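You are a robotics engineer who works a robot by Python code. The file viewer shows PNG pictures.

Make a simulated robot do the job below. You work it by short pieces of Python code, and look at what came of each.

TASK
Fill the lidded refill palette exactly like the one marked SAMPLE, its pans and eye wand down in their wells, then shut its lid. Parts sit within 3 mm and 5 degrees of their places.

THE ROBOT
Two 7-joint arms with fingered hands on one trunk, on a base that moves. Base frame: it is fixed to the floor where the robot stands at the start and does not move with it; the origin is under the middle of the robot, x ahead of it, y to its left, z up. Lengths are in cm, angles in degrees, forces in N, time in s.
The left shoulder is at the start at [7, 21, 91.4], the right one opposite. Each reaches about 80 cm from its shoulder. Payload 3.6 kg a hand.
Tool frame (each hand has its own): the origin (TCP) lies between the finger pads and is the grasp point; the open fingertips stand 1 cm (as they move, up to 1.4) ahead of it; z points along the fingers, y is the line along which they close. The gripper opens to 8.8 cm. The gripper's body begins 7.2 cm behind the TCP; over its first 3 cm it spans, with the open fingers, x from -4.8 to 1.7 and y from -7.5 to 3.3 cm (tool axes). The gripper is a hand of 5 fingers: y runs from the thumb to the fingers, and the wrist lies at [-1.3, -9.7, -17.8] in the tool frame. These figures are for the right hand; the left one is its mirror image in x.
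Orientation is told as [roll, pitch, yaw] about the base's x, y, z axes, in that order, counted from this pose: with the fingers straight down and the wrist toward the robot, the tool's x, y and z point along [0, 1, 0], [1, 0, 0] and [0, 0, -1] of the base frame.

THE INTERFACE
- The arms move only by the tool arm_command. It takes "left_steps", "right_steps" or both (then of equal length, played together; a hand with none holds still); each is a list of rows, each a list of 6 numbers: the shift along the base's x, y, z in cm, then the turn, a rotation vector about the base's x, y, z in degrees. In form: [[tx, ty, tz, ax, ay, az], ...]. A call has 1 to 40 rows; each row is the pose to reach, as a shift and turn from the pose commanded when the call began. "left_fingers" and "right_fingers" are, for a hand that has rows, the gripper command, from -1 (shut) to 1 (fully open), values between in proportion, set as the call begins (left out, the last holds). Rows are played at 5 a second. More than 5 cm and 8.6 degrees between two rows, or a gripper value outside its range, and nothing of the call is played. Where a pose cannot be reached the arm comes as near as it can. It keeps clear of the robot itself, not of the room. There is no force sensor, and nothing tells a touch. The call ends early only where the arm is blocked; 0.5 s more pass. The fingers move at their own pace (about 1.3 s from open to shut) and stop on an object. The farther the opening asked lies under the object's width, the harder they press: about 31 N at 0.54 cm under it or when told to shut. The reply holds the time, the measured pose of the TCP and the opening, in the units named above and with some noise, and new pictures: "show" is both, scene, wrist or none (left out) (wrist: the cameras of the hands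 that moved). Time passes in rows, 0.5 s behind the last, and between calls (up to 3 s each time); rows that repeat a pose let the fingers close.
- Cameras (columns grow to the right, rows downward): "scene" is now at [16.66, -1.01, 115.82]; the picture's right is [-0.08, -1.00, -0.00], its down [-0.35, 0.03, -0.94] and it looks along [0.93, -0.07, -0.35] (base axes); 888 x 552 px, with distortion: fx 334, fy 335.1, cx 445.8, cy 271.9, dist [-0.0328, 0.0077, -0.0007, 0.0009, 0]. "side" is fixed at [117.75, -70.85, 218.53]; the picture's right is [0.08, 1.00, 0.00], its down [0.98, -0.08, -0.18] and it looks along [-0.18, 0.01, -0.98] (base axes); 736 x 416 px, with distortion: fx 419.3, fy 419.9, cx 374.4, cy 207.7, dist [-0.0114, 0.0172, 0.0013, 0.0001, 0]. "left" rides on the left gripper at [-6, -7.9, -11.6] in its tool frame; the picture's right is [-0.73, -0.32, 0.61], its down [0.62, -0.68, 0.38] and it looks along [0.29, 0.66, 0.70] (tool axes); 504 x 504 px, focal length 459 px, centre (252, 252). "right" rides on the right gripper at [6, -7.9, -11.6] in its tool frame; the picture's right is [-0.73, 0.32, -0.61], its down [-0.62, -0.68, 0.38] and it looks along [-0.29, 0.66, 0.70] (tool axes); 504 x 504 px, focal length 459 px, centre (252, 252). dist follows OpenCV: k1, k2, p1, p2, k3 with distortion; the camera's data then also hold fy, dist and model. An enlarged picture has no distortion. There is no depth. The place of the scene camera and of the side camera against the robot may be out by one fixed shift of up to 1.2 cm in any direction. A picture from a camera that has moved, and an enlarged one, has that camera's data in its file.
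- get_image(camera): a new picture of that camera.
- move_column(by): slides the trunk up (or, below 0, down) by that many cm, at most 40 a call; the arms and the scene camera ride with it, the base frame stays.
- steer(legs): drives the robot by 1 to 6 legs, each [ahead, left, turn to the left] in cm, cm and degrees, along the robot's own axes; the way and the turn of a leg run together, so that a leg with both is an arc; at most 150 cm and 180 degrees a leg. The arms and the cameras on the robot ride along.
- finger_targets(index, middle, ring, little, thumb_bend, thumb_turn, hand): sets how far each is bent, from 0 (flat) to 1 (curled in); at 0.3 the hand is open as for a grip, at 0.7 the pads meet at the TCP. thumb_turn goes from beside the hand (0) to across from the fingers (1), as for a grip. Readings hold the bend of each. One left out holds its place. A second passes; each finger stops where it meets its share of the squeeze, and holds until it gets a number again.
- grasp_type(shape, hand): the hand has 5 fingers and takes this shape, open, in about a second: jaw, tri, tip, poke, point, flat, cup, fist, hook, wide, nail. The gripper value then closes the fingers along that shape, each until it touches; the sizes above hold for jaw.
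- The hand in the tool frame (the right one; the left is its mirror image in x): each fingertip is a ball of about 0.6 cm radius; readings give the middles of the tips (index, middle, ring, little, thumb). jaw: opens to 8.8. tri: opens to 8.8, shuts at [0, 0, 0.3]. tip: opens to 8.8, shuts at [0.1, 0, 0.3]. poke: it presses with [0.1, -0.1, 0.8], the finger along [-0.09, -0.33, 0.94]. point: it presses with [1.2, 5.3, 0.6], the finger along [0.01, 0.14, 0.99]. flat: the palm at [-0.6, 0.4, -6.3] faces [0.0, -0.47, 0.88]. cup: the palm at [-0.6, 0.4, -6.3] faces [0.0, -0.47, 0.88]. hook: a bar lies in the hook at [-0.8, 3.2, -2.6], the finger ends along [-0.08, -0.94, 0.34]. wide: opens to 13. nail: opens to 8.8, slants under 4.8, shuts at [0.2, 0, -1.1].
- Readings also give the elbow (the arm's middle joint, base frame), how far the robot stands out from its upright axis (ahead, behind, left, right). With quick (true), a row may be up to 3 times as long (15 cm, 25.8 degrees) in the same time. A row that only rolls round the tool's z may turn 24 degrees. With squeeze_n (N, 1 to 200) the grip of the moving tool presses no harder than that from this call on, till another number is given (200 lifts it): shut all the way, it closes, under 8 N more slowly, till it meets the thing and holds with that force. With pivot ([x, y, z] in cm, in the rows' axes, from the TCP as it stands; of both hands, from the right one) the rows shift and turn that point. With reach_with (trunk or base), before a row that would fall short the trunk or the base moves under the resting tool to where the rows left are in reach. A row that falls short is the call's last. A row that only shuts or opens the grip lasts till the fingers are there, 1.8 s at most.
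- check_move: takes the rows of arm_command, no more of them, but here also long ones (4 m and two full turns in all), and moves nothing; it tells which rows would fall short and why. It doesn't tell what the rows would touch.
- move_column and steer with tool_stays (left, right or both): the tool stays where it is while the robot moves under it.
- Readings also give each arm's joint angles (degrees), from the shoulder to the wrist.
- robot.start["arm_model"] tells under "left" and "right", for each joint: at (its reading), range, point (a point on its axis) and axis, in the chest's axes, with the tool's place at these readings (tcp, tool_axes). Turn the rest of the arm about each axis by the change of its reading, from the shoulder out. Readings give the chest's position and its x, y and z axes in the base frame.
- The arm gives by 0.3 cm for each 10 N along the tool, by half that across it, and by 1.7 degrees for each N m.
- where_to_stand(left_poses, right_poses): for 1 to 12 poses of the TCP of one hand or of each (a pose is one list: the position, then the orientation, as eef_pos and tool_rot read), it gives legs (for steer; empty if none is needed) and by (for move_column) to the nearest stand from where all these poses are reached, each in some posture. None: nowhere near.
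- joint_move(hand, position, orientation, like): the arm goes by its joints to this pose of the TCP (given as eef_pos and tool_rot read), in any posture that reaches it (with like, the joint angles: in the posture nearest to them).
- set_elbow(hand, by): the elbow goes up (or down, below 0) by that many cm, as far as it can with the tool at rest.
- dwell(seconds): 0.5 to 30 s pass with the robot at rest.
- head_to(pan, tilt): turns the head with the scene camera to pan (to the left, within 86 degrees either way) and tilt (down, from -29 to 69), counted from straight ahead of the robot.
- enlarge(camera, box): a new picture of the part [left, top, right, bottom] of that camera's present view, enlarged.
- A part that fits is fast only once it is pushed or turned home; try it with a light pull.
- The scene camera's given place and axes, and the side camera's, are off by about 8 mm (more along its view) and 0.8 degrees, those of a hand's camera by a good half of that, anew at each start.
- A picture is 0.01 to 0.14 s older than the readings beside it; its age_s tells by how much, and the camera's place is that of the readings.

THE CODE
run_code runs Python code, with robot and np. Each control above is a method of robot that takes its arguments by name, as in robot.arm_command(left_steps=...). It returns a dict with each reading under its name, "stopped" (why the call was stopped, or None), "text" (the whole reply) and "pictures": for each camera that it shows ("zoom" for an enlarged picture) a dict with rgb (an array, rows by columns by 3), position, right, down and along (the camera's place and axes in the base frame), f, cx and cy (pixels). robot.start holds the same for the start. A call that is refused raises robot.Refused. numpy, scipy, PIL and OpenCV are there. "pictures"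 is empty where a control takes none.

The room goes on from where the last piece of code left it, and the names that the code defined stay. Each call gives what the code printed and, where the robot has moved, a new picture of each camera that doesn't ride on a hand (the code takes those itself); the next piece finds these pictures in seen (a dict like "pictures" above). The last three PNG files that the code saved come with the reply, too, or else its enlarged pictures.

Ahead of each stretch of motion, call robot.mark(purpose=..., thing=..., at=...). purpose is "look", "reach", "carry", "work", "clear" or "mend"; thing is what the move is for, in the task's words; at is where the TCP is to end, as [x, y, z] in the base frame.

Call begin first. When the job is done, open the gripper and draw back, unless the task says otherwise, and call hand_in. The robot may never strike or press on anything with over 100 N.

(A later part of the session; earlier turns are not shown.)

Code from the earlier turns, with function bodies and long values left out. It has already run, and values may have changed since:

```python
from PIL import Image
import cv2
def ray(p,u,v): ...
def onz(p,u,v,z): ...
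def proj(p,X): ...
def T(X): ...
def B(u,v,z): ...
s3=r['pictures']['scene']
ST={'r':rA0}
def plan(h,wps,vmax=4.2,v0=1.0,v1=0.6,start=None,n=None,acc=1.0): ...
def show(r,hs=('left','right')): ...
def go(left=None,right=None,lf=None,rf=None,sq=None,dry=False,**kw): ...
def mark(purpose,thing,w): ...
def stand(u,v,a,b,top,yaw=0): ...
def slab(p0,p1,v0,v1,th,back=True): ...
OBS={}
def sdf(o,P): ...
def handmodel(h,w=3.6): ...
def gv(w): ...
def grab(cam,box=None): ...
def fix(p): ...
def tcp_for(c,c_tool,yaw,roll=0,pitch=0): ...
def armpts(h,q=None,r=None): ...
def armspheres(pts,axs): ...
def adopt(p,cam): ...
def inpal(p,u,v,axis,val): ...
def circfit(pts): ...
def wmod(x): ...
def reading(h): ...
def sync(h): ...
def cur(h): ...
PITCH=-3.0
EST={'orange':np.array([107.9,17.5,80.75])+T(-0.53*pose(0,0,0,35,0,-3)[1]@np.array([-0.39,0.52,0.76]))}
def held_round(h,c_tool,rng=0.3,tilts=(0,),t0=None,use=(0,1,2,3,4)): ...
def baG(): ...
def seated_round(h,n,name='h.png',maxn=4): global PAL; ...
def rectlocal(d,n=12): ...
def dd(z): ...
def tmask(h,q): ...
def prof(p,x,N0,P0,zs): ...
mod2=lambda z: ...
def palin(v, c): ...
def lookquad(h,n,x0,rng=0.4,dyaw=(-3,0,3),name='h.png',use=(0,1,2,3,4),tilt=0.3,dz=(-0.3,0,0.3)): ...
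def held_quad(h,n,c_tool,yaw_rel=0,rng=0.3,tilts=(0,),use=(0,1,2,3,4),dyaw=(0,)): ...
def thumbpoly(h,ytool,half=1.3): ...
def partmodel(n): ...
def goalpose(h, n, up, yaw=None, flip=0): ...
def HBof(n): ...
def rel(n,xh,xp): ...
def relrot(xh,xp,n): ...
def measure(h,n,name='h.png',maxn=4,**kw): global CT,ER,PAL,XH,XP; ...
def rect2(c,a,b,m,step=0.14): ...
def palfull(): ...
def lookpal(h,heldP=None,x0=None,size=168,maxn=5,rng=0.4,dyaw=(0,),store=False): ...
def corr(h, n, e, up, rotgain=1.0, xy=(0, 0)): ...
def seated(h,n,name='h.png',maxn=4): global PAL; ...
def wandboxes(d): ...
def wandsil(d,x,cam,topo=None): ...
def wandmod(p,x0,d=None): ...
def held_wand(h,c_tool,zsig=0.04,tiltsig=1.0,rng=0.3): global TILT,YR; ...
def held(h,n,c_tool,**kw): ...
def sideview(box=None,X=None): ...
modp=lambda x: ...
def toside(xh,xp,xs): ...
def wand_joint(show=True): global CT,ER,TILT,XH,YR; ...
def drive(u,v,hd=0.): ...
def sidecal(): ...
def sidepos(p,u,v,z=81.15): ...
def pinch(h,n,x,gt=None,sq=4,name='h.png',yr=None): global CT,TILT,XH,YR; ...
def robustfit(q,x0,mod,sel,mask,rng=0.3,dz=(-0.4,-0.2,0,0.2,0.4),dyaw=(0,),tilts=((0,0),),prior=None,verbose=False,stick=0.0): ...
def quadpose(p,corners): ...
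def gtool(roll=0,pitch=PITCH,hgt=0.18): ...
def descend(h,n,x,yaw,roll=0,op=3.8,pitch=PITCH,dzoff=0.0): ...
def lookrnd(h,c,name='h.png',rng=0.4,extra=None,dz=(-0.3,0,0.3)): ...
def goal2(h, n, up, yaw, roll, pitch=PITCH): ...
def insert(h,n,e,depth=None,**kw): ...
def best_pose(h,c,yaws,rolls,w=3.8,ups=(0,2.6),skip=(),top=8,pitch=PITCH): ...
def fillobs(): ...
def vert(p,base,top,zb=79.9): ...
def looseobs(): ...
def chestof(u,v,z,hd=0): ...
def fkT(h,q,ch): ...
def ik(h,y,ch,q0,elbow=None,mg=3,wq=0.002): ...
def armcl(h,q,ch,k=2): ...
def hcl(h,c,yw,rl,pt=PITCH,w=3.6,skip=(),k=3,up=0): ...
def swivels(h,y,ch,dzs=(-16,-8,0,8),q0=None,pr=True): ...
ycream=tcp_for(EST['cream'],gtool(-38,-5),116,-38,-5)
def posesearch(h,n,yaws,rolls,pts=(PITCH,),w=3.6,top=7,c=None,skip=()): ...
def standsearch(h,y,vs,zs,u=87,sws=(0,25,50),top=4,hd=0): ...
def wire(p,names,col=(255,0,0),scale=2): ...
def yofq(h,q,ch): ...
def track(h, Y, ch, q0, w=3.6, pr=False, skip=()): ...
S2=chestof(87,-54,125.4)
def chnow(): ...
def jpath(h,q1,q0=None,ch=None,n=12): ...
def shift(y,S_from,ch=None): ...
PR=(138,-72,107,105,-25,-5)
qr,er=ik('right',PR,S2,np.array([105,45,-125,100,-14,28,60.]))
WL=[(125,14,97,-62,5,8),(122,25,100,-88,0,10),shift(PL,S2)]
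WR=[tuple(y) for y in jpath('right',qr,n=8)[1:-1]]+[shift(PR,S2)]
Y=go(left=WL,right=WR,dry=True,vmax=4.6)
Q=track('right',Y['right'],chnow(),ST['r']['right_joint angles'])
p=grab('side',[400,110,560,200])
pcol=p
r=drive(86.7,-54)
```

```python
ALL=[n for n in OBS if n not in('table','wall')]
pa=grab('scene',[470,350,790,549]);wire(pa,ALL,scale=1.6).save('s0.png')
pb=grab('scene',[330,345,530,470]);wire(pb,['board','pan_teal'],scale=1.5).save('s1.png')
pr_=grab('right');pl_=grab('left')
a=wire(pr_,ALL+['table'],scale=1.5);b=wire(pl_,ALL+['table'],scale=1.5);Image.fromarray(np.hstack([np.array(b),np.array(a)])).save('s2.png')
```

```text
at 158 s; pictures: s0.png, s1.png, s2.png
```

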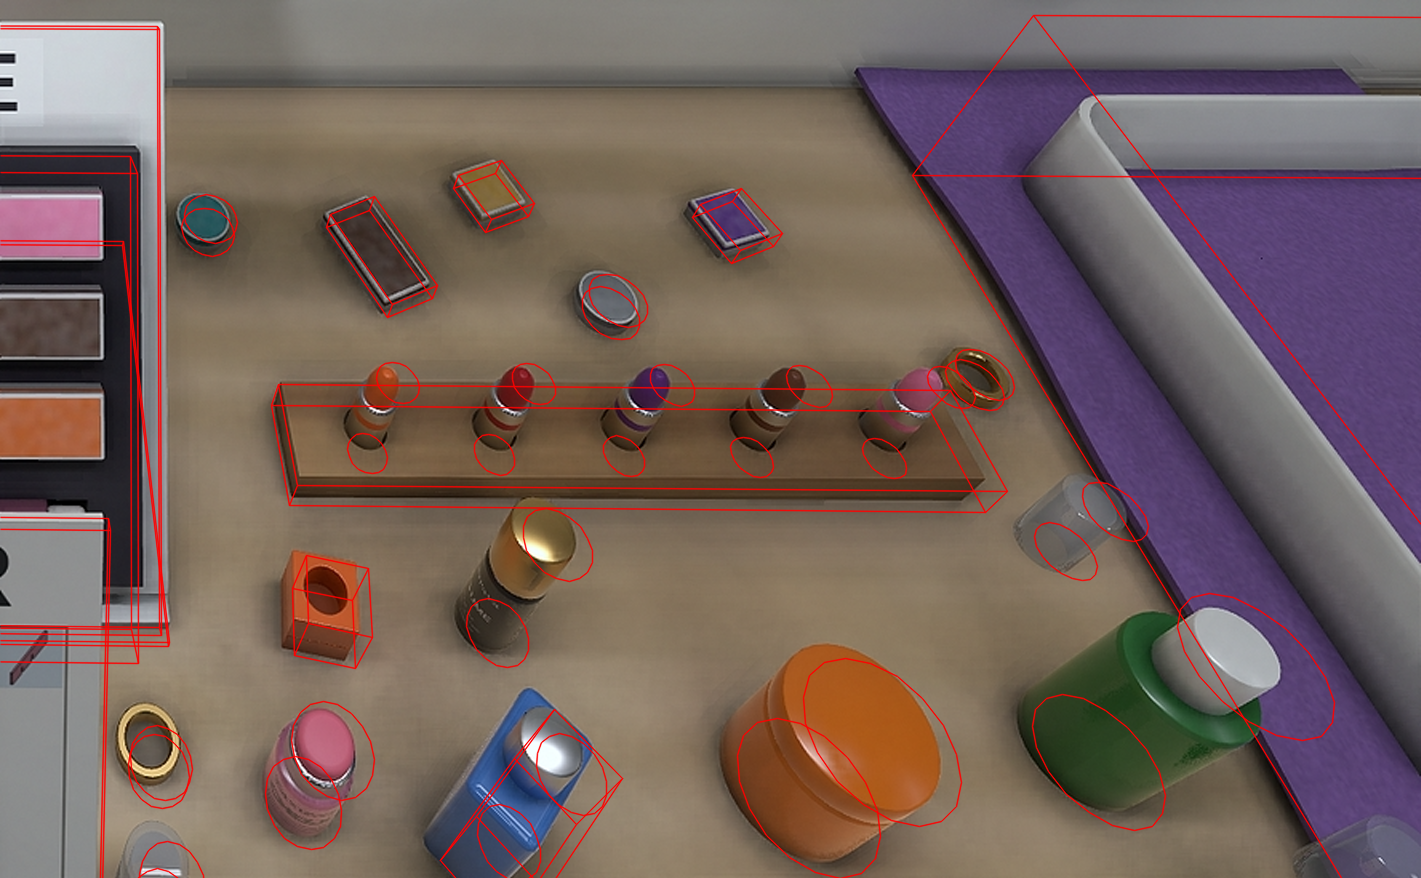

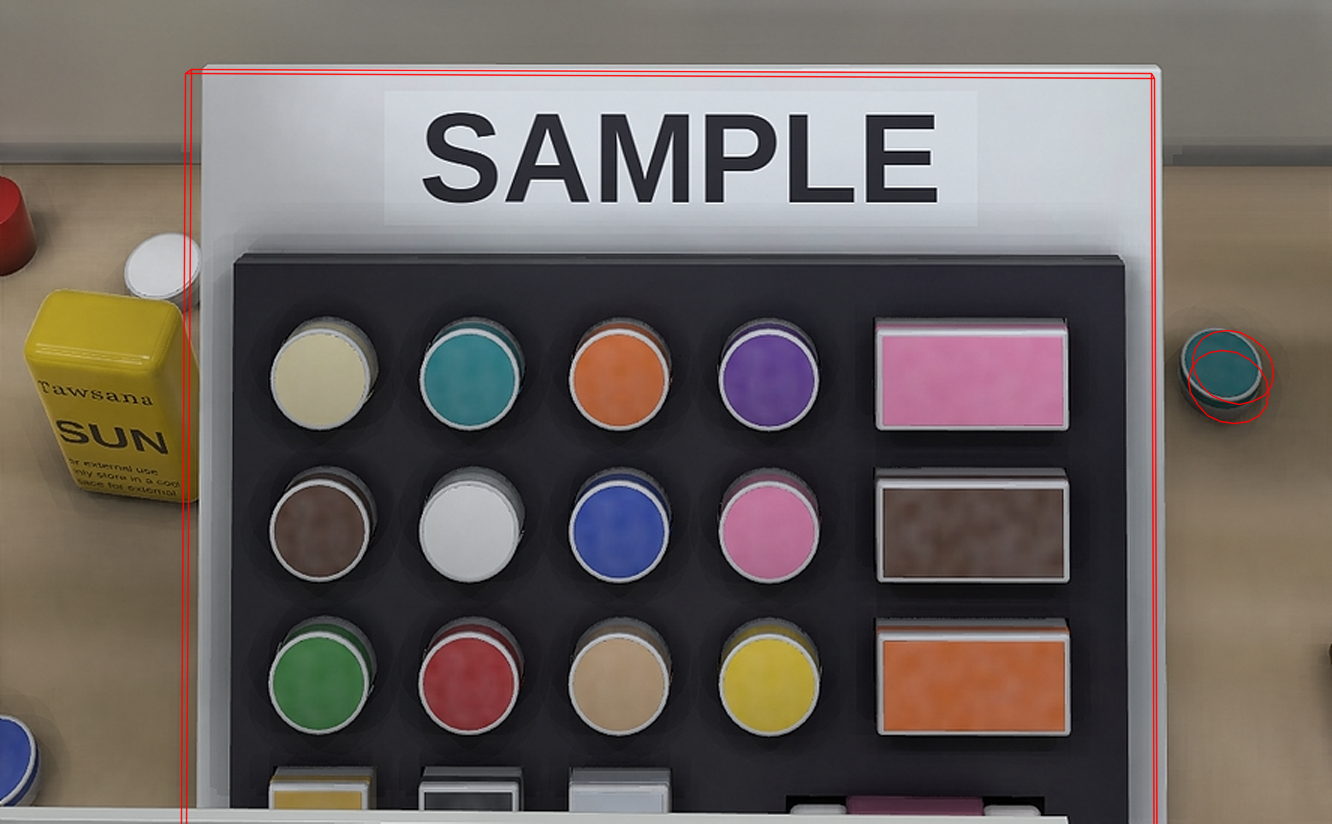

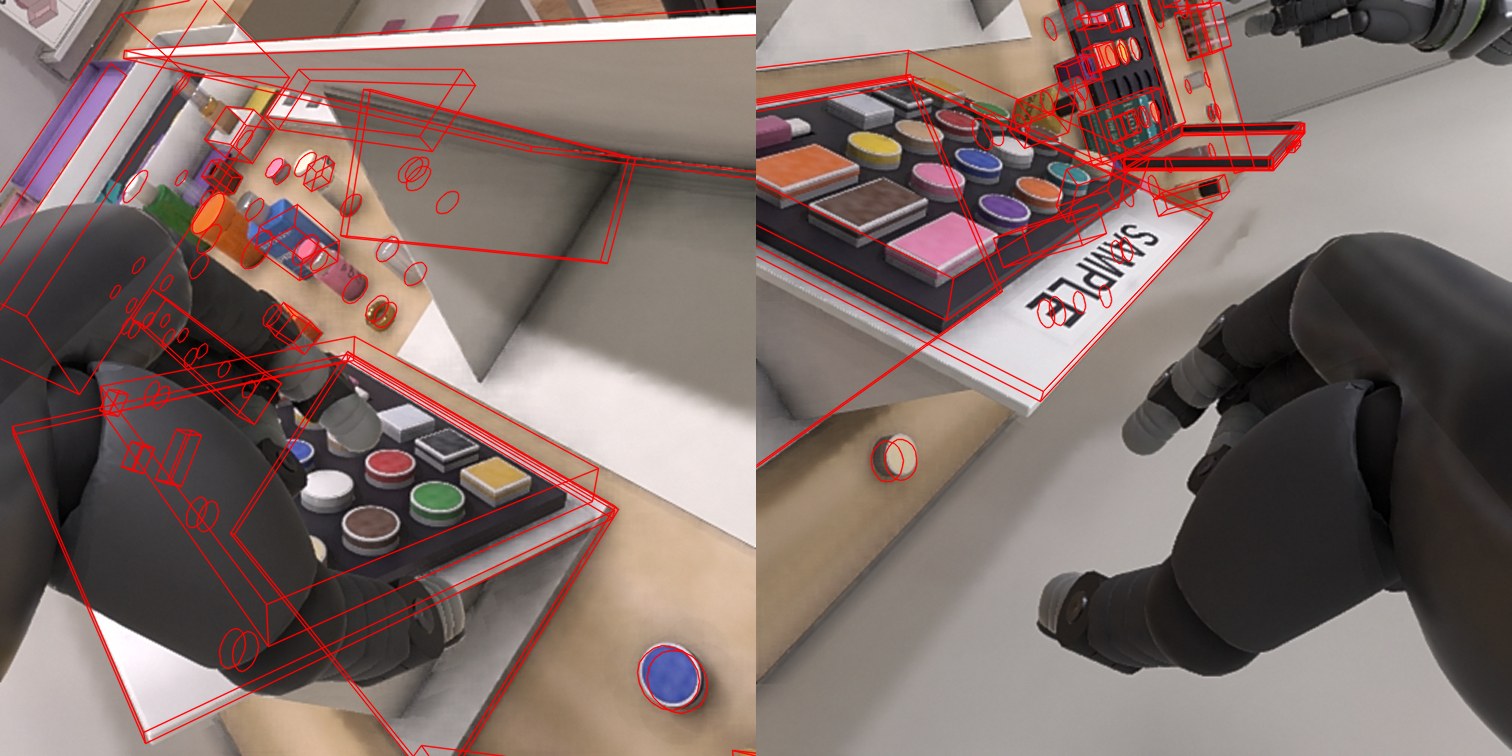

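```python
pa=grab('right',[0,150,220,370]);wire(pa,['board','sbase'],scale=1.5).save('s0.png')
xc,q,s_=lookrnd('right',EST['cream'],name='z0.png',rng=0.6,dz=(0,))
xb,q,s_=lookrnd('left',EST['blue'],name='z1.png',rng=0.6,dz=(0,))
```

```text
round [144.36 -56.16  81.13   0.     0.51   0.49] (156, 140, 0.28)
round [127.81 -32.11  81.23  -0.    -0.45  -0.09] (166, 166, 0.16)
at 158 s; pictures: s0.png, z0.png, z1.png
```

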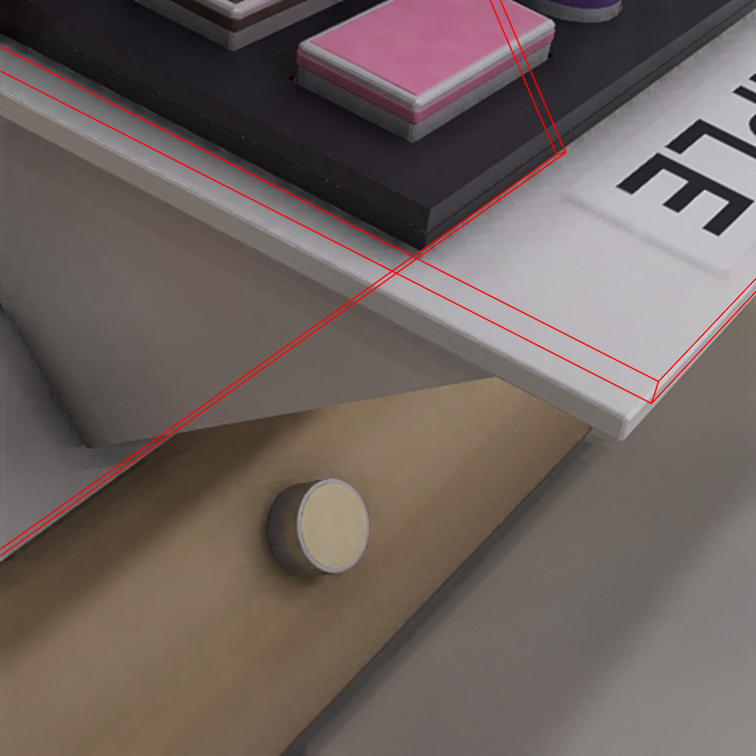

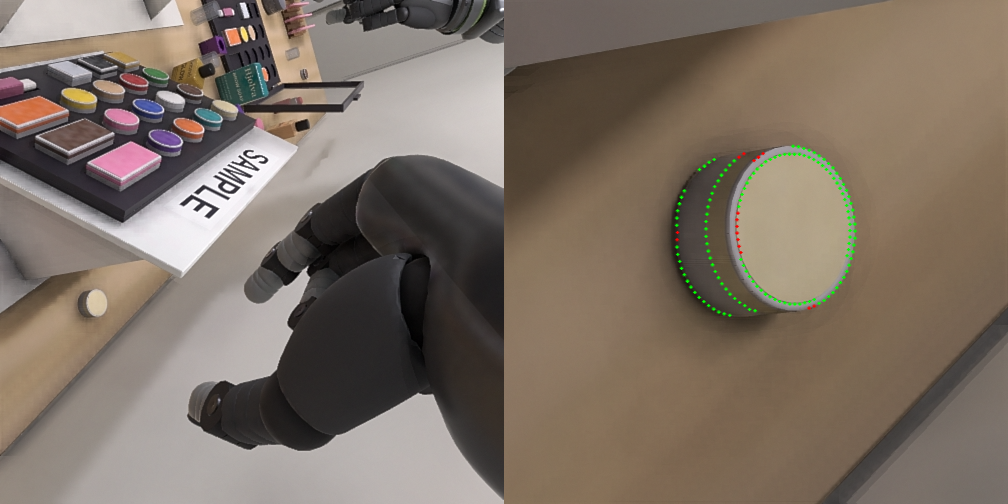

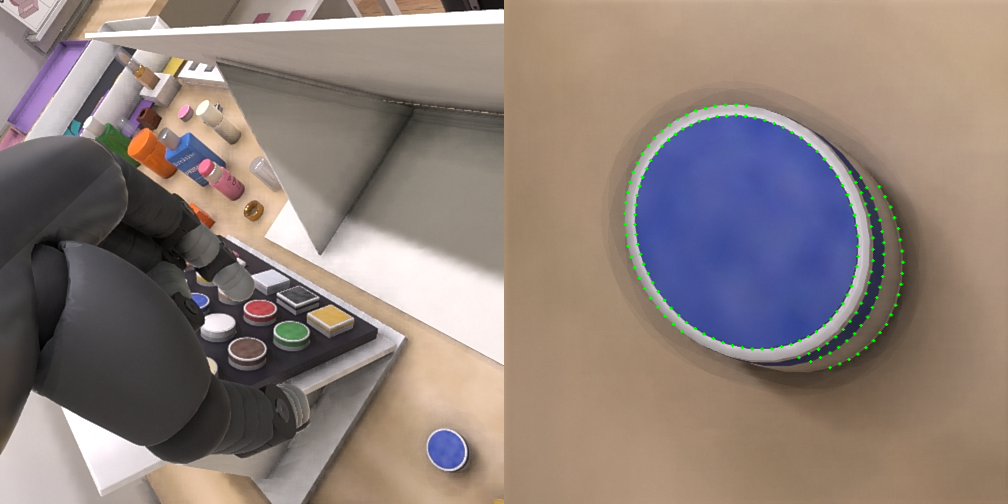

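```python
def onv(p,px,py,v):
    o,d=ray(p,px,py);o=T(o);d=T(d);return o+d*(v-o[1])/d[1]
fb=T(onz(pa,90/1.5,447/1.5,80.3));print('fin foot',fb,'fin top',onv(pa,497/1.5,377/1.5,fb[1]))
print('corner',[onv(pa,622/1.5,422/1.5,v).round(1) for v in(-64.5,-65)],[onv(pa,622/1.5,440/1.5,v).round(1) for v in(-64.5,-65)])
fc=T(onz(pl_,320,254,80.3));print('cardfin',fc,onv(pl_,216,60,fc[1]))
fd=T(onz(pl_,268,474,80.3));print('board left fin',fd)
```

```text
fin foot [138.96 -60.79  80.3 ] fin top [139.   -60.79  92.91]
corner [array([138.7, -64.5,  98.3]), array([138.5, -65. ,  98.7])] [array([139. , -64.5,  98.2]), array([138.8, -65. ,  98.6])]
cardfin [119.9  -51.19  80.3 ] [113.85 -51.19 100.5 ]
board left fin [138.5  -42.91  80.3 ]
at 158 s; pictures: none, as the robot has not moved
```

```python
OBS['board']=slab((122.8,80.5),(138.4,99.1),-38.9,-65.0,0.5)
for k,v in enumerate((-60.8,-42.8)):
    OBS[f'bfin{k}a']=stand(137.6,v,2.9,0.5,96.5);OBS[f'bfin{k}b']=stand(134,v,4.4,0.5,91.5);OBS[f'bfin{k}c']=stand(130,v,4,0.5,86.5)
OBS['cfin1']=stand(116.5,-51.2,6.5,0.5,92);OBS['cfin0']=stand(116.5,-26.2,6.5,0.5,92)
EST['cream'][:2]=144.4,-56.2;EST['blue'][:2]=127.85,-32.1
out=[]
for yw in range(85,131,5):
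    for rl in range(-45,-9,5):
        for pt in (-10,-6,-3):
            cl=hcl('right',EST['cream'],yw,rl,pt,3.4,('pan_cream',),k=4);out.append((cl[0][0],yw,rl,pt,cl))
out.sort(key=lambda a:-a[0])
for a in out[:16]:print(a)
```

```text
(1.09, 105, -20, -10, [(1.09, 'bfin0a', 'palm'), (1.21, 'wall', 'wrist'), (1.61, 'board', 'wrist'), (3.5, 'sbase', 'tips')])
(0.83, 100, -15, -10, [(0.83, 'wall', 'wrist'), (1.47, 'board', 'wrist'), (1.59, 'bfin0a', 'palm'), (3.73, 'sbase', 'tips')])
(0.73, 100, -20, -10, [(0.73, 'bfin0a', 'palm'), (0.81, 'board', 'wrist'), (2.09, 'wall', 'curled'), (3.58, 'bfin0b', 'palm')])
(0.72, 115, -25, -6, [(0.72, 'wall', 'wrist'), (0.8, 'bfin0a', 'palm'), (1.59, 'board', 'wrist'), (2.95, 'sbase', 'index')])
(0.7, 90, -10, -10, [(0.7, 'board', 'wrist'), (1.03, 'wall', 'curled'), (1.67, 'bfin0a', 'palm'), (3.13, 'sample', 'cam')])
(0.68, 115, -25, -3, [(0.68, 'board', 'wrist'), (0.69, 'bfin0a', 'palm'), (1.08, 'wall', 'wrist'), (2.85, 'sbase', 'index')])
(0.64, 110, -25, -10, [(0.64, 'bfin0a', 'palm'), (1.48, 'wall', 'wrist'), (2.01, 'board', 'wrist'), (3.23, 'sbase', 'index')])
(0.63, 95, -15, -10, [(0.63, 'board', 'wrist'), (1.2, 'bfin0a', 'palm'), (1.55, 'wall', 'curled'), (3.85, 'sample', 'cam')])
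(0.49, 95, -10, -6, [(0.49, 'wall', 'wrist'), (0.67, 'board', 'wrist'), (2.05, 'bfin0a', 'palm'), (3.3, 'bfin0b', 'cam')])
(0.49, 110, -25, -6, [(0.49, 'bfin0a', 'palm'), (0.75, 'board', 'wrist'), (1.86, 'wall', 'wrist'), (3.1, 'sbase', 'index')])
(0.49, 110, -20, -3, [(0.49, 'board', 'wrist'), (0.71, 'wall', 'wrist'), (1.22, 'bfin0a', 'palm'), (3.13, 'sbase', 'index')])
(0.42, 105, -20, -6, [(0.42, 'board', 'wrist'), (0.99, 'bfin0a', 'palm'), (1.5, 'wall', 'wrist'), (3.38, 'sbase', 'index')])
(0.41, 100, -15, -6, [(0.41, 'board', 'wrist'), (1.03, 'wall', 'wrist'), (1.5, 'bfin0a', 'palm'), (3.67, 'sbase', 'tips')])
(0.41, 110, -20, -6, [(0.41, 'wall', 'wrist'), (1.29, 'bfin0a', 'palm'), (1.3, 'board', 'wrist'), (3.22, 'sbase', 'index')])
(0.38, 95, -10, -10, [(0.38, 'wall', 'wrist'), (1.57, 'board', 'wrist'), (2.1, 'bfin0a', 'palm'), (3.94, 'sbase', 'tips')])
(0.37, 120, -30, -6, [(0.37, 'bfin0a', 'palm'), (0.87, 'wall', 'wrist'), (2.18, 'board', 'wrist'), (2.7, 'sbase', 'index')])
at 158 s; pictures: none, as the robot has not moved
```

```python
def handoverlay(p,h,scale=2,w=None):
    im=np.ascontiguousarray(cv2.resize(p['rgb'],None,fx=scale,fy=scale,interpolation=cv2.INTER_CUBIC));pos,R=cur(h)
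    G={k:np.c_[g[:,:3]@R.T+pos,g[:,3]] for k,g in handmodel(h,w or ST['r'][h+'_width']).items()}
    for k,A in armspheres(*armpts(h)).items(): G[k]=np.c_[np.array([B(*a[:3]) for a in A]),A[:,3]]
    sp=np.random.default_rng(0).normal(size=(300,3));sp/=np.linalg.norm(sp,axis=1)[:,None]
    for i,(k,A) in enumerate(G.items()):
        m=np.zeros(im.shape[:2],np.uint8)
        for a in A:
            q=(proj(p,a[:3]+sp*a[3])+0.5)*scale-0.5
            if np.abs(q).max()<2e4: cv2.fillConvexPoly(m,cv2.convexHull(np.round(q).astype(np.int32)),1)
        cs_,_=cv2.findContours(m,cv2.RETR_EXTERNAL,cv2.CHAIN_APPROX_NONE);cv2.drawContours(im,cs_,-1,[(255,0,0),(0,255,0),(0,128,255),(255,255,0)][i%4],1)
    return Image.fromarray(im)
pa=grab('side',[80,170,230,255]);handoverlay(pa,'right').save('s0.png')
pb=grab('scene',[535,215,755,352]);handoverlay(pb,'right',1.6).save('s1.png')
pc=grab('scene',[110,235,400,415]);handoverlay(pc,'left',1.6).save('s2.png')
```

```text
at 158 s; pictures: s0.png, s1.png, s2.png
```

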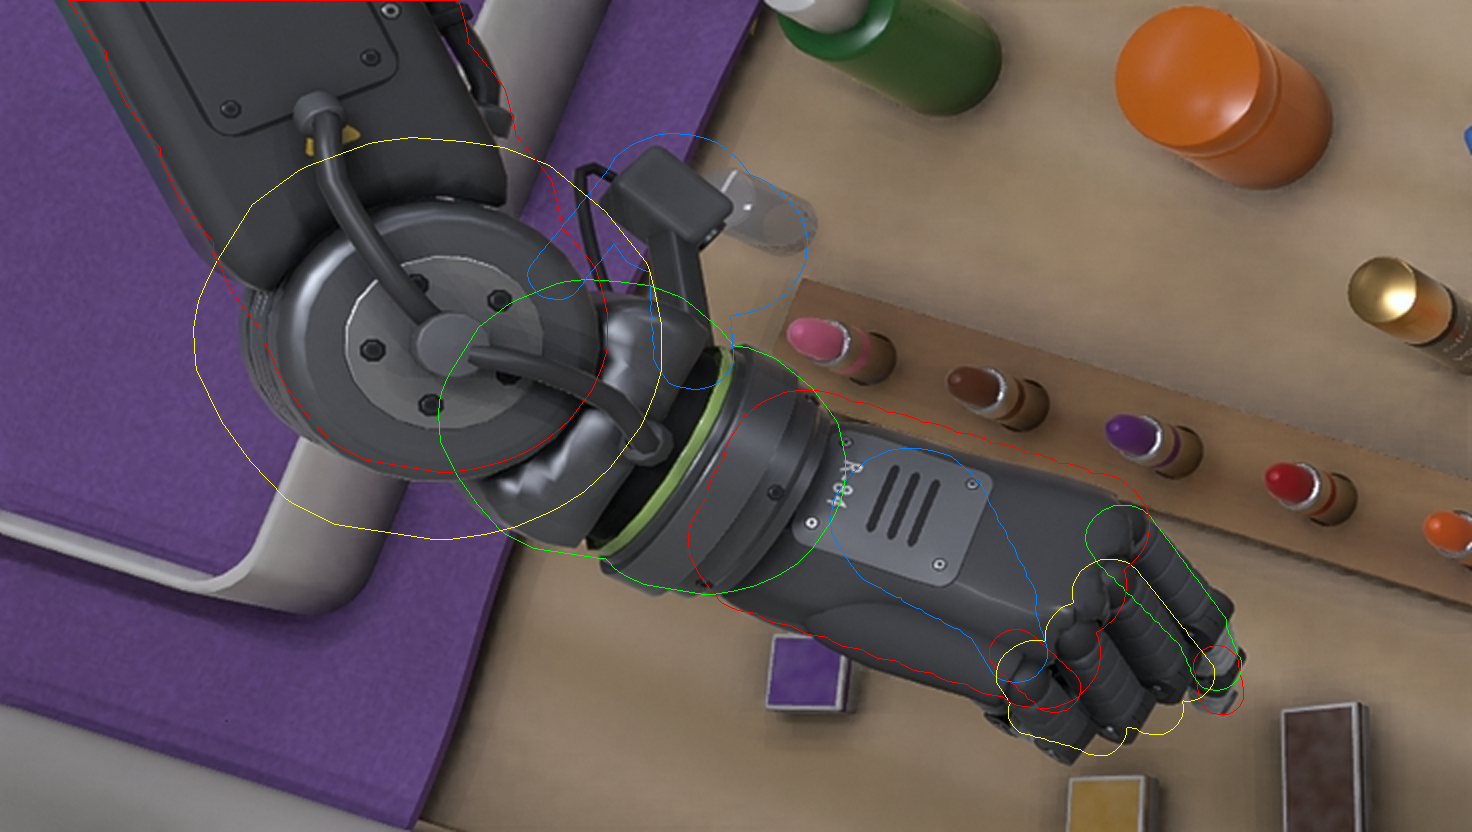

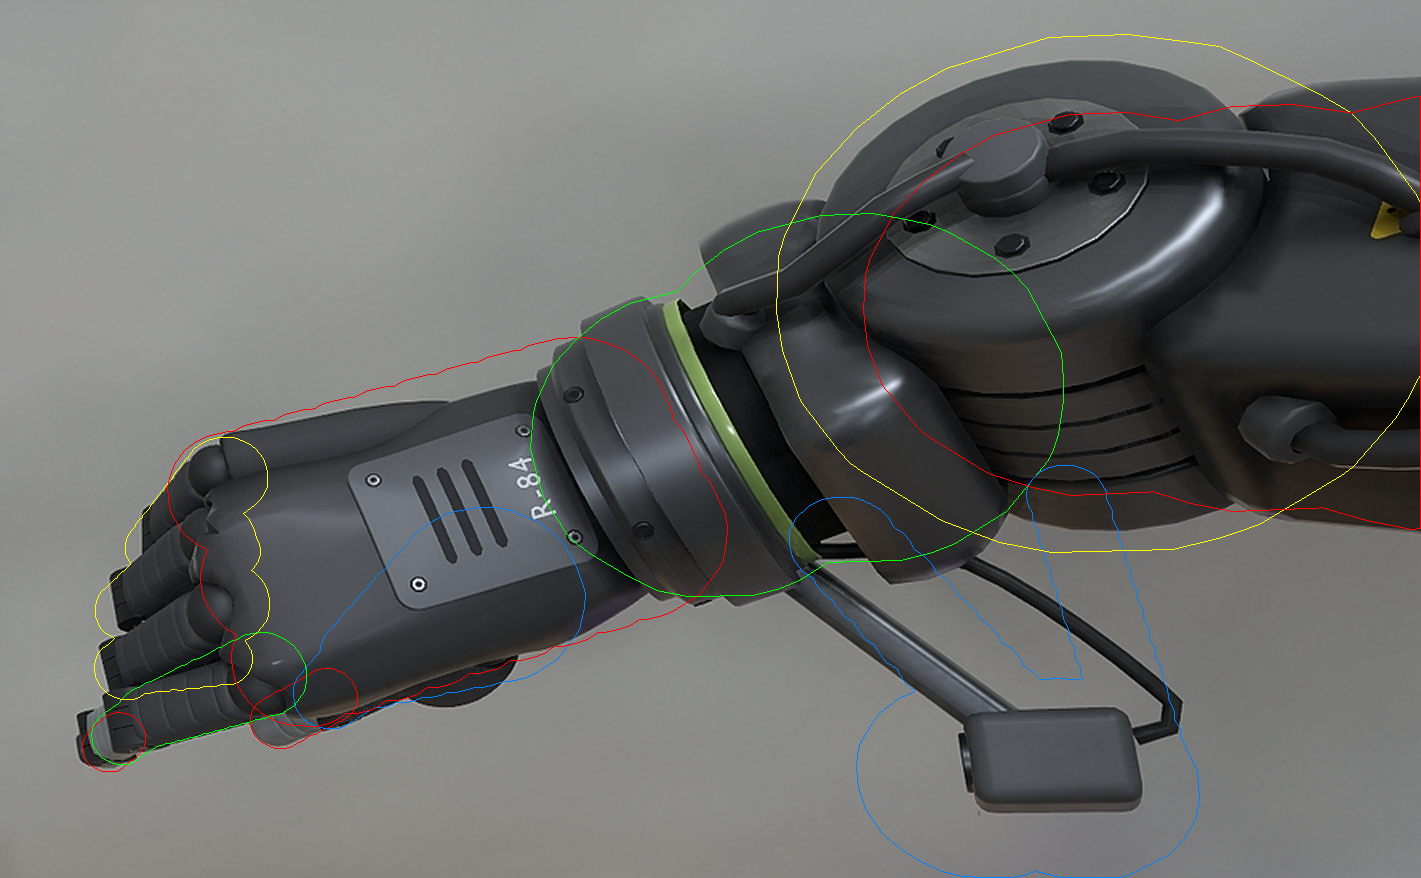

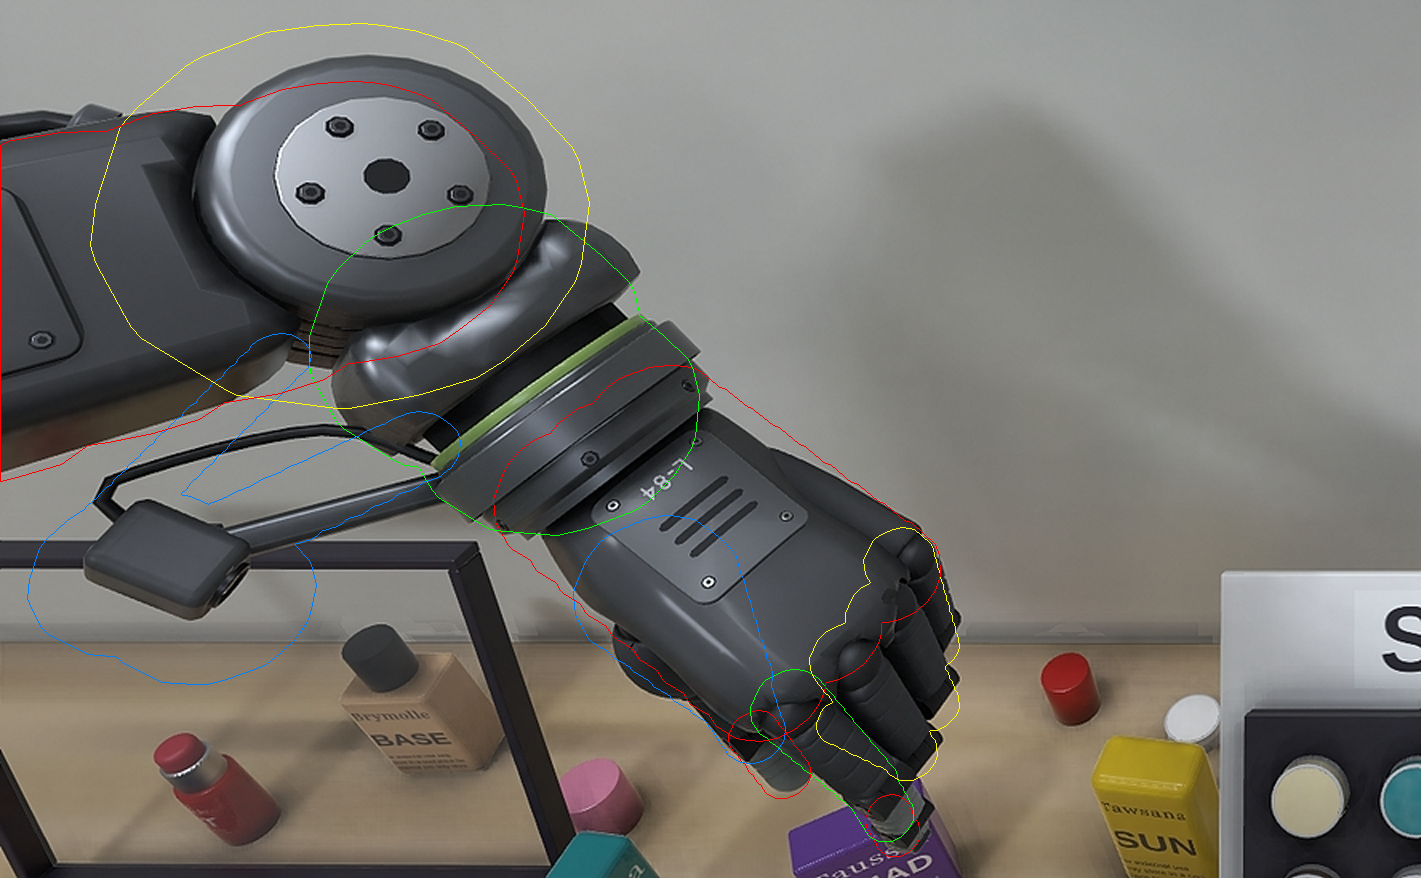

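```python
def drum(c,ax,r=3.6,hl=3.7,rr=0.6):
    a=np.cross(ax,[0.3,0.2,0.9]);a/=np.linalg.norm(a);b=np.cross(ax,a);t=np.radians(np.arange(0,360,20))[:,None]
    P=np.vstack([c+ax*s+(r-rr)*(np.cos(t)*a+np.sin(t)*b) for s in np.linspace(-hl+rr,hl-rr,5)]);return np.c_[P,np.full(len(P),rr)]
def clearq(h,q,ch,w=3.4,skip=(),k=5):
    a,Ra,pts,axs=fkT(h,q,ch);y=yofq(h,q,ch);G={kk:np.c_[g[:,:3]@Ra.T+a,g[:,3]] for kk,g in handmodel(h,w).items() if kk!='wrist'}
    G['wrist']=drum(pts[5],axs[5]);G.update(armspheres(pts,axs))
    names=sum([[kk]*len(g) for kk,g in G.items()],[]);A=np.vstack(list(G.values()));low=np.array([n in('tips','index','thumb') for n in names]);out=[]
    for n,o in OBS.items():
        if n in skip: continue
        d=sdf(o,A[:,:3])-A[:,3]
        if n in('table','palette'): d=np.where(low,9,d)
        i=d.argmin();out.append((round(float(d[i]),2),n,names[i]))
    return sorted(out)[:k]
ch=chnow();out=[];q0=np.array([70,20,-120,57,0,31,25.])
for yw in range(85,126,5):
    for rl in range(-35,1,5):
        for pt in (-8,-5,-3):
            y=tcp_for(EST['cream'],gtool(rl,pt),yw,rl,pt)
            if min(a[0] for a in hcl('right',EST['cream'],yw,rl,pt,3.4,('pan_cream',)))<-1.2: continue
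            q,er=ik('right',y,ch,q0);cl=clearq('right',q,ch,skip=('pan_cream',),k=4);out.append((cl[0][0],yw,rl,pt,round(er,2),q.round(0).astype(int).tolist(),cl))
out.sort(key=lambda a:-a[0])
for a in out[:14]:print(a)
p=grab('side',[170,240,400,370]);print('wall line',[T(onz(p,*c,79.9)).round(1) for c in ((10,60),(400,190))]);Image.fromarray(p['rgb']).save('s0.png')
```

```text
(1.42, 100, -15, -8, np.float64(0.0), [76, 10, -132, 47, 3, 37, 55], [(1.42, 'wall', 'wrist'), (1.54, 'bfin0a', 'palm'), (1.83, 'board', 'fore'), (3.62, 'table', 'curled')])
(1.22, 110, -20, -3, np.float64(0.0), [77, 8, -133, 47, -1, 38, 48], [(1.22, 'bfin0a', 'palm'), (1.34, 'board', 'fore'), (1.41, 'wall', 'wrist'), (3.12, 'sbase', 'index')])
(1.15, 95, -10, -5, np.float64(0.0), [78, 7, -137, 46, 3, 36, 64], [(1.15, 'wall', 'curled'), (1.23, 'board', 'fore'), (2.03, 'bfin0a', 'palm'), (3.11, 'sample', 'cam')])
(1.14, 100, -15, -5, np.float64(0.0), [78, 9, -135, 48, 3, 34, 57], [(1.14, 'board', 'fore'), (1.49, 'bfin0a', 'palm'), (1.67, 'wall', 'wrist'), (3.62, 'table', 'curled')])
(1.14, 110, -20, -5, np.float64(0.0), [75, 9, -131, 45, -1, 40, 47], [(1.14, 'wall', 'wrist'), (1.27, 'bfin0a', 'palm'), (1.81, 'board', 'fore'), (3.19, 'sbase', 'index')])
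(1.04, 105, -20, -8, np.float64(0.0), [75, 11, -129, 48, 2, 36, 47], [(1.04, 'bfin0a', 'palm'), (1.8, 'wall', 'wrist'), (1.89, 'board', 'wrist'), (3.44, 'sbase', 'index')])
(0.99, 95, -15, -8, np.float64(0.0), [77, 11, -133, 52, 6, 30, 55], [(0.99, 'board', 'wrist'), (1.14, 'bfin0a', 'palm'), (1.57, 'wall', 'curled'), (3.47, 'sample', 'cam')])
(0.96, 90, -10, -8, np.float64(0.0), [78, 10, -135, 50, 7, 31, 63], [(0.96, 'board', 'cam'), (1.03, 'wall', 'curled'), (1.66, 'bfin0a', 'palm'), (2.75, 'sample', 'cam')])
(0.96, 95, -10, -8, np.float64(0.0), [76, 8, -134, 44, 4, 38, 62], [(0.96, 'wall', 'wrist'), (1.83, 'board', 'fore'), (2.07, 'bfin0a', 'palm'), (3.59, 'table', 'curled')])
(0.96, 105, -15, -3, np.float64(0.0), [77, 6, -135, 44, -1, 39, 56], [(0.96, 'wall', 'wrist'), (1.3, 'board', 'fore'), (1.77, 'bfin0a', 'palm'), (3.42, 'sbase', 'index')])
(0.95, 105, -20, -5, np.float64(0.0), [77, 10, -132, 50, 2, 33, 49], [(0.95, 'bfin0a', 'palm'), (1.14, 'board', 'wrist'), (2.11, 'wall', 'wrist'), (3.35, 'sbase', 'index')])
(0.88, 95, -10, -3, np.float64(0.0), [79, 6, -139, 47, 3, 34, 66], [(0.88, 'board', 'cam'), (1.18, 'wall', 'curled'), (1.95, 'bfin0a', 'flange'), (2.7, 'sample', 'cam')])
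(0.86, 115, -25, -8, np.float64(0.0), [72, 10, -126, 42, -1, 45, 38], [(0.86, 'bfin0a', 'palm'), (0.95, 'wall', 'wrist'), (2.88, 'board', 'wrist'), (3.03, 'sbase', 'index')])
(0.79, 115, -25, -5, np.float64(0.0), [74, 10, -128, 45, -2, 41, 39], [(0.79, 'bfin0a', 'palm'), (1.39, 'wall', 'wrist'), (2.18, 'board', 'fore'), (2.92, 'sbase', 'index')])
wall line [array([146. , -89.9,  79.9]), array([146.6, -46.8,  79.9])]
at 158 s; pictures: s0.png
```

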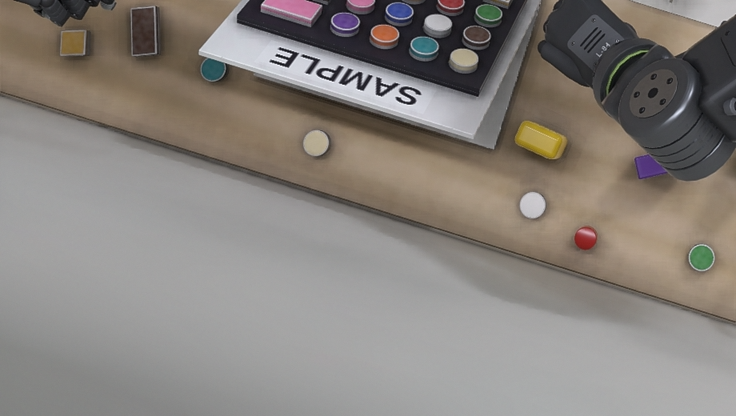

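```python
print('table back edge',[T(onz(p,*c,79.9)).round(2) for c in ((0,93),(368,207),(735,322))])
pp=adopt(robot.start['pictures']['scene'],'scene') if 'adopt' in globals() else None
pp=fix(pp)
print('skirting foot',[T(onz(pp,*(np.array(c)/2),0)).round(1) for c in ((640,727),(752,751))])
pq=fix(adopt(s3,'scene')) if 'Rn' not in s3 else s3
print('skirting foot',[T(onz(pq,*(np.array(c)/2),0)).round(1) for c in ((708,554),(812,580))])
print('table corner',T(onz(pq,*(np.array((922,338))/2),79.9)),T(onz(pp,*(np.array((866,473))/2),79.9)))
pa=grab('right',[60,270,200,410]);pb=grab('side',[560,340,660,410])
Image.fromarray(pa['rgb']).save('s0.png');Image.fromarray(pb['rgb']).save('s1.png')
```

```text
table back edge [array([149.45, -89.64,  79.9 ]), array([149.14, -49.39,  79.9 ]), array([148.97, -10.5 ,  79.9 ])]
skirting foot [array([146.8, 123.6,   0. ]), array([147. ,  87.3,   0. ])]
skirting foot [array([146.1, 123.9,   0. ]), array([147.2,  86.8,   0. ])]
table corner [147.73  52.78  79.9 ] [147.06  52.72  79.9 ]
at 158 s; pictures: s0.png, s1.png
```

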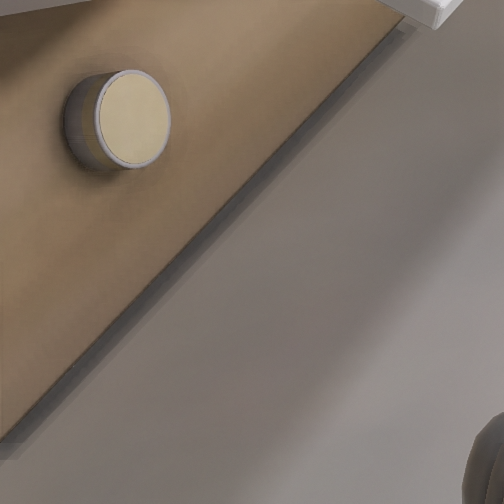

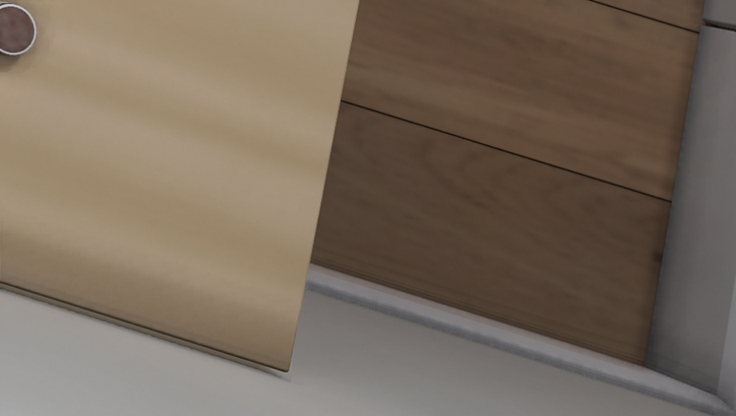

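```python
print('skirt foot',[T(onz(pb,*c,0)).round(1) for c in ((312,263),(645,365))])
for z in (8,10): print('skirt back',[T(onz(pb,*c,z)).round(1) for c in ((308,291),(690,407))])
print('table corner',T(onz(pb,289,371,79.9)).round(1))
print('edge from hand cam',[T(onz(pa,*c,79.9)).round(2) for c in ((2,438),(402,16))])
```

```text
skirt foot [array([147.4,  97. ,   0. ]), array([147.2, 124.8,   0. ])]
skirt back [array([149.1,  92.8,   8. ]), array([148.8, 123.3,   8. ])]
skirt back [array([149. ,  91.7,  10. ]), array([148.6, 122. ,  10. ])]
table corner [148.6  53.3  79.9]
edge from hand cam [array([148.86, -63.09,  79.9 ]), array([148.67, -43.08,  79.9 ])]
at 158 s; pictures: none, as the robot has not moved
```

```python
def trackq(h,Y,ch=None,q0=None,w=3.4,skip=(),pr=False,k=5):
    ch=ch or chnow();q=np.array(ST['r'][h+'_joint angles'] if q0 is None else q0,float);best={}
    for i,y in enumerate(Y):
        qp=q;q,er=ik(h,y,ch,q,mg=0.8);cl=clearq(h,q,ch,w,skip)
        for d,n,part in cl:
            if n not in best or d<best[n][0]:best[n]=(d,n,part,i)
        if pr or er>0.05 or np.abs(q-qp).max()>25: print(i,np.round(y,1),q.round(0).astype(int).tolist(),round(er,2),cl[:3])
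    print(h,len(Y),'worst',sorted(best.values())[:k],'end q',q.round(0).astype(int).tolist(),fkT(h,q,ch)[2][3].round(0));return q
for (YWc,RLc,PTc) in ((103,-17,-6),(104,-17,-7),(102,-16,-7)):
    yc=np.array(tcp_for(EST['cream'],gtool(RLc,PTc),YWc,RLc,PTc))
    CR=[(141,-72,99,YWc,RLc-3,PTc),tuple(yc+[-0.3,-9.5,8.5,0,0,0]),tuple(yc+[0,-4.5,3.6,0,0,0]),tuple(yc+[0,-1.0,2.0,0,0,0])]
    Y=plan('right',CR,vmax=3.2,v1=0.5);q=trackq('right',Y,skip=('pan_cream',),pr=YWc==103);trackq('right',[yc+[0,-.2,1,0,0,0],yc],q0=q,skip=('pan_cream',),pr=True)
```

```text
0 [137.9 -73.1 105.8 104.7 -24.3  -5.2] [124, 50, -145, 101, -13, 36, 62] 0.0 [(8.33, 'board', 'tips'), (8.99, 'wall', 'curled'), (9.0, 'palette', 'tips')]
1 [138.8 -73.  104.1 104.1 -23.   -5.5] [120, 48, -144, 98, -12, 37, 61] 0.0 [(6.97, 'board', 'tips'), (8.01, 'wall', 'curled'), (9.0, 'palette', 'tips')]
2 [140.  -72.6 101.5 103.3 -21.3  -5.9] [114, 45, -141, 93, -10, 37, 60] 0.0 [(5.32, 'board', 'tips'), (6.63, 'wall', 'curled'), (9.0, 'palette', 'tips')]
3 [141.1 -71.9  98.7 103.  -19.9  -6. ] [108, 42, -139, 87, -9, 38, 58] 0.0 [(4.22, 'board', 'index'), (5.35, 'wall', 'curled'), (8.44, 'bfin0a', 'tips')]
4 [142.2 -70.7  96.1 103.  -18.7  -6. ] [103, 38, -137, 82, -7, 38, 57] 0.0 [(3.08, 'board', 'index'), (4.2, 'wall', 'curled'), (6.98, 'bfin0a', 'index')]
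5 [143.1 -69.   93.7 103.  -17.7  -6. ] [98, 34, -136, 76, -6, 38, 57] 0.0 [(2.25, 'board', 'index'), (3.15, 'wall', 'wrist'), (5.36, 'bfin0a', 'index')]
6 [143.7 -67.   91.4 103.  -17.1  -6. ] [94, 30, -134, 71, -5, 38, 56] 0.0 [(1.33, 'board', 'palm'), (2.29, 'wall', 'wrist'), (4.04, 'bfin0a', 'index')]
7 [144. -65.  89. 103. -17.  -6.] [89, 26, -133, 67, -4, 37, 56] 0.0 [(1.92, 'wall', 'wrist'), (2.05, 'board', 'palm'), (2.71, 'bfin0a', 'index')]
8 [144.2 -62.9  86.8 103.  -17.   -6. ] [85, 22, -132, 63, -4, 36, 55] 0.0 [(1.35, 'bfin0a', 'palm'), (1.74, 'wall', 'wrist'), (2.95, 'board', 'palm')]
9 [144.3 -60.7  85.  103.  -17.   -6. ] [82, 19, -131, 59, -3, 36, 55] 0.0 [(0.99, 'bfin0a', 'palm'), (1.68, 'wall', 'wrist'), (2.74, 'board', 'flange')]
10 [144.3 -58.9  84.1 103.  -17.   -6. ] [81, 16, -131, 56, -3, 35, 55] 0.0 [(1.16, 'bfin0a', 'palm'), (1.7, 'wall', 'wrist'), (2.06, 'board', 'flange')]
11 [144.3 -57.7  83.6 103.  -17.   -6. ] [80, 14, -130, 54, -3, 35, 56] 0.0 [(1.23, 'bfin0a', 'palm'), (1.67, 'board', 'flange'), (1.71, 'wall', 'wrist')]
12 [144.3 -57.3  83.4 103.  -17.   -6. ] [79, 13, -130, 54, -3, 35, 56] 0.0 [(1.29, 'bfin0a', 'palm'), (1.58, 'board', 'flange'), (1.71, 'wall', 'wrist')]
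right 13 worst [(0.99, 'bfin0a', 'palm', 9), (1.33, 'board', 'palm', 6), (1.68, 'wall', 'wrist', 9), (3.85, 'bfin0b', 'palm', 9), (4.45, 'sbase', 'tips', 12)] end q [79, 13, -130, 54, -3, 35, 56] [123. -81. 118.]
0 [144.3 -56.5  82.4 103.  -17.   -6. ] [77, 11, -130, 51, -3, 35, 55] 0.0 [(1.35, 'bfin0a', 'palm'), (1.7, 'board', 'wrist'), (1.7, 'wall', 'wrist')]
1 [144.3 -56.3  81.4 103.  -17.   -6. ] [76, 10, -130, 48, -3, 36, 55] 0.0 [(1.35, 'bfin0a', 'palm'), (1.52, 'board', 'fore'), (1.67, 'wall', 'wrist')]
right 2 worst [(1.35, 'bfin0a', 'palm', 0), (1.52, 'board', 'fore', 1), (1.67, 'wall', 'wrist', 1), (3.52, 'sbase', 'index', 1), (3.62, 'table', 'curled', 1)] end q [76, 10, -130, 48, -3, 36, 55] [123. -79. 116.]
right 13 worst [(1.01, 'bfin0a', 'palm', 9), (1.35, 'wall', 'wrist', 9), (1.45, 'board', 'palm', 6), (3.87, 'bfin0b', 'palm', 9), (4.44, 'sbase', 'tips', 12)] end q [79, 13, -130, 52, -2, 37, 54] [123. -81. 117.]
0 [144.3 -56.5  82.4 104.  -17.   -7. ] [77, 11, -130, 49, -2, 37, 54] 0.0 [(1.38, 'wall', 'wrist'), (1.43, 'bfin0a', 'palm'), (2.1, 'board', 'wrist')]
1 [144.3 -56.3  81.4 104.  -17.   -7. ] [75, 10, -129, 46, -2, 38, 53] 0.0 [(1.34, 'wall', 'wrist'), (1.46, 'bfin0a', 'palm'), (1.86, 'board', 'fore')]
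right 2 worst [(1.34, 'wall', 'wrist', 1), (1.43, 'bfin0a', 'palm', 0), (1.86, 'board', 'fore', 1), (3.51, 'sbase', 'tips', 1), (3.62, 'table', 'curled', 1)] end q [75, 10, -129, 46, -2, 38, 53] [123. -79. 115.]
right 13 worst [(1.14, 'bfin0a', 'palm', 9), (1.47, 'board', 'palm', 6), (1.47, 'wall', 'wrist', 9), (4.01, 'bfin0b', 'palm', 9), (4.48, 'sample', 'cam', 12)] end q [79, 13, -130, 53, -2, 36, 56] [123. -81. 118.]
0 [144.3 -56.5  82.4 102.  -16.   -7. ] [77, 11, -130, 50, -2, 36, 56] 0.0 [(1.49, 'bfin0a', 'palm'), (1.5, 'wall', 'wrist'), (1.94, 'board', 'wrist')]
1 [144.3 -56.3  81.4 102.  -16.   -7. ] [75, 10, -130, 46, -2, 37, 55] 0.0 [(1.47, 'wall', 'wrist'), (1.49, 'bfin0a', 'palm'), (1.73, 'board', 'fore')]
right 2 worst [(1.47, 'wall', 'wrist', 1), (1.49, 'bfin0a', 'palm', 0), (1.73, 'board', 'fore', 1), (3.6, 'sbase', 'tips', 1), (3.62, 'table', 'curled', 1)] end q [75, 10, -130, 46, -2, 37, 55] [123. -79. 116.]
at 158 s; pictures: none, as the robot has not moved
```

```python
YWc,RLc,PTc=102,-16,-7
CR=[(141,-73,99,YWc,RLc-3,PTc),(143.7,-69.5,90.5,YWc,RLc,PTc),(144.4,-64,85.6,YWc,RLc,PTc)]
YWb,RLb=-127,0
hb=tcp_for(EST['blue']+[0,0,2.4],gtool(RLb),YWb,RLb,PITCH)
CL=[(hb[0]-0.4,hb[1]+0.1,92,YWb+2,RLb,PITCH),hb]
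Y=go(left=CL,right=CR,dry=True,vmax=3.4,v1=0.5)
qr=trackq('right',Y['right'],skip=('pan_cream',));ql=trackq('left',Y['left'],skip=('pan_blue',))
```

```text
11 rows; every row is in reach
right 11 worst [(1.26, 'wall', 'wrist', 10), (2.35, 'bfin0a', 'palm', 10), (3.44, 'board', 'palm', 6), (4.8, 'bfin0b', 'palm', 10), (4.83, 'pan_teal', 'tips', 10)] end q [83, 22, -131, 59, -2, 39, 53] [122. -86. 120.]
left 11 worst [(1.62, 'goldbottle', 'thumb', 10), (2.6, 'board', 'palm', 10), (2.85, 'goldcap', 'thumb', 8), (3.2, 'sample', 'palm', 9), (4.83, 'yellowbox', 'curled', 10)] end q [78, 48, -119, 82, 133, -62, -116] [115. -13. 119.]
at 158 s; pictures: scene, side
```

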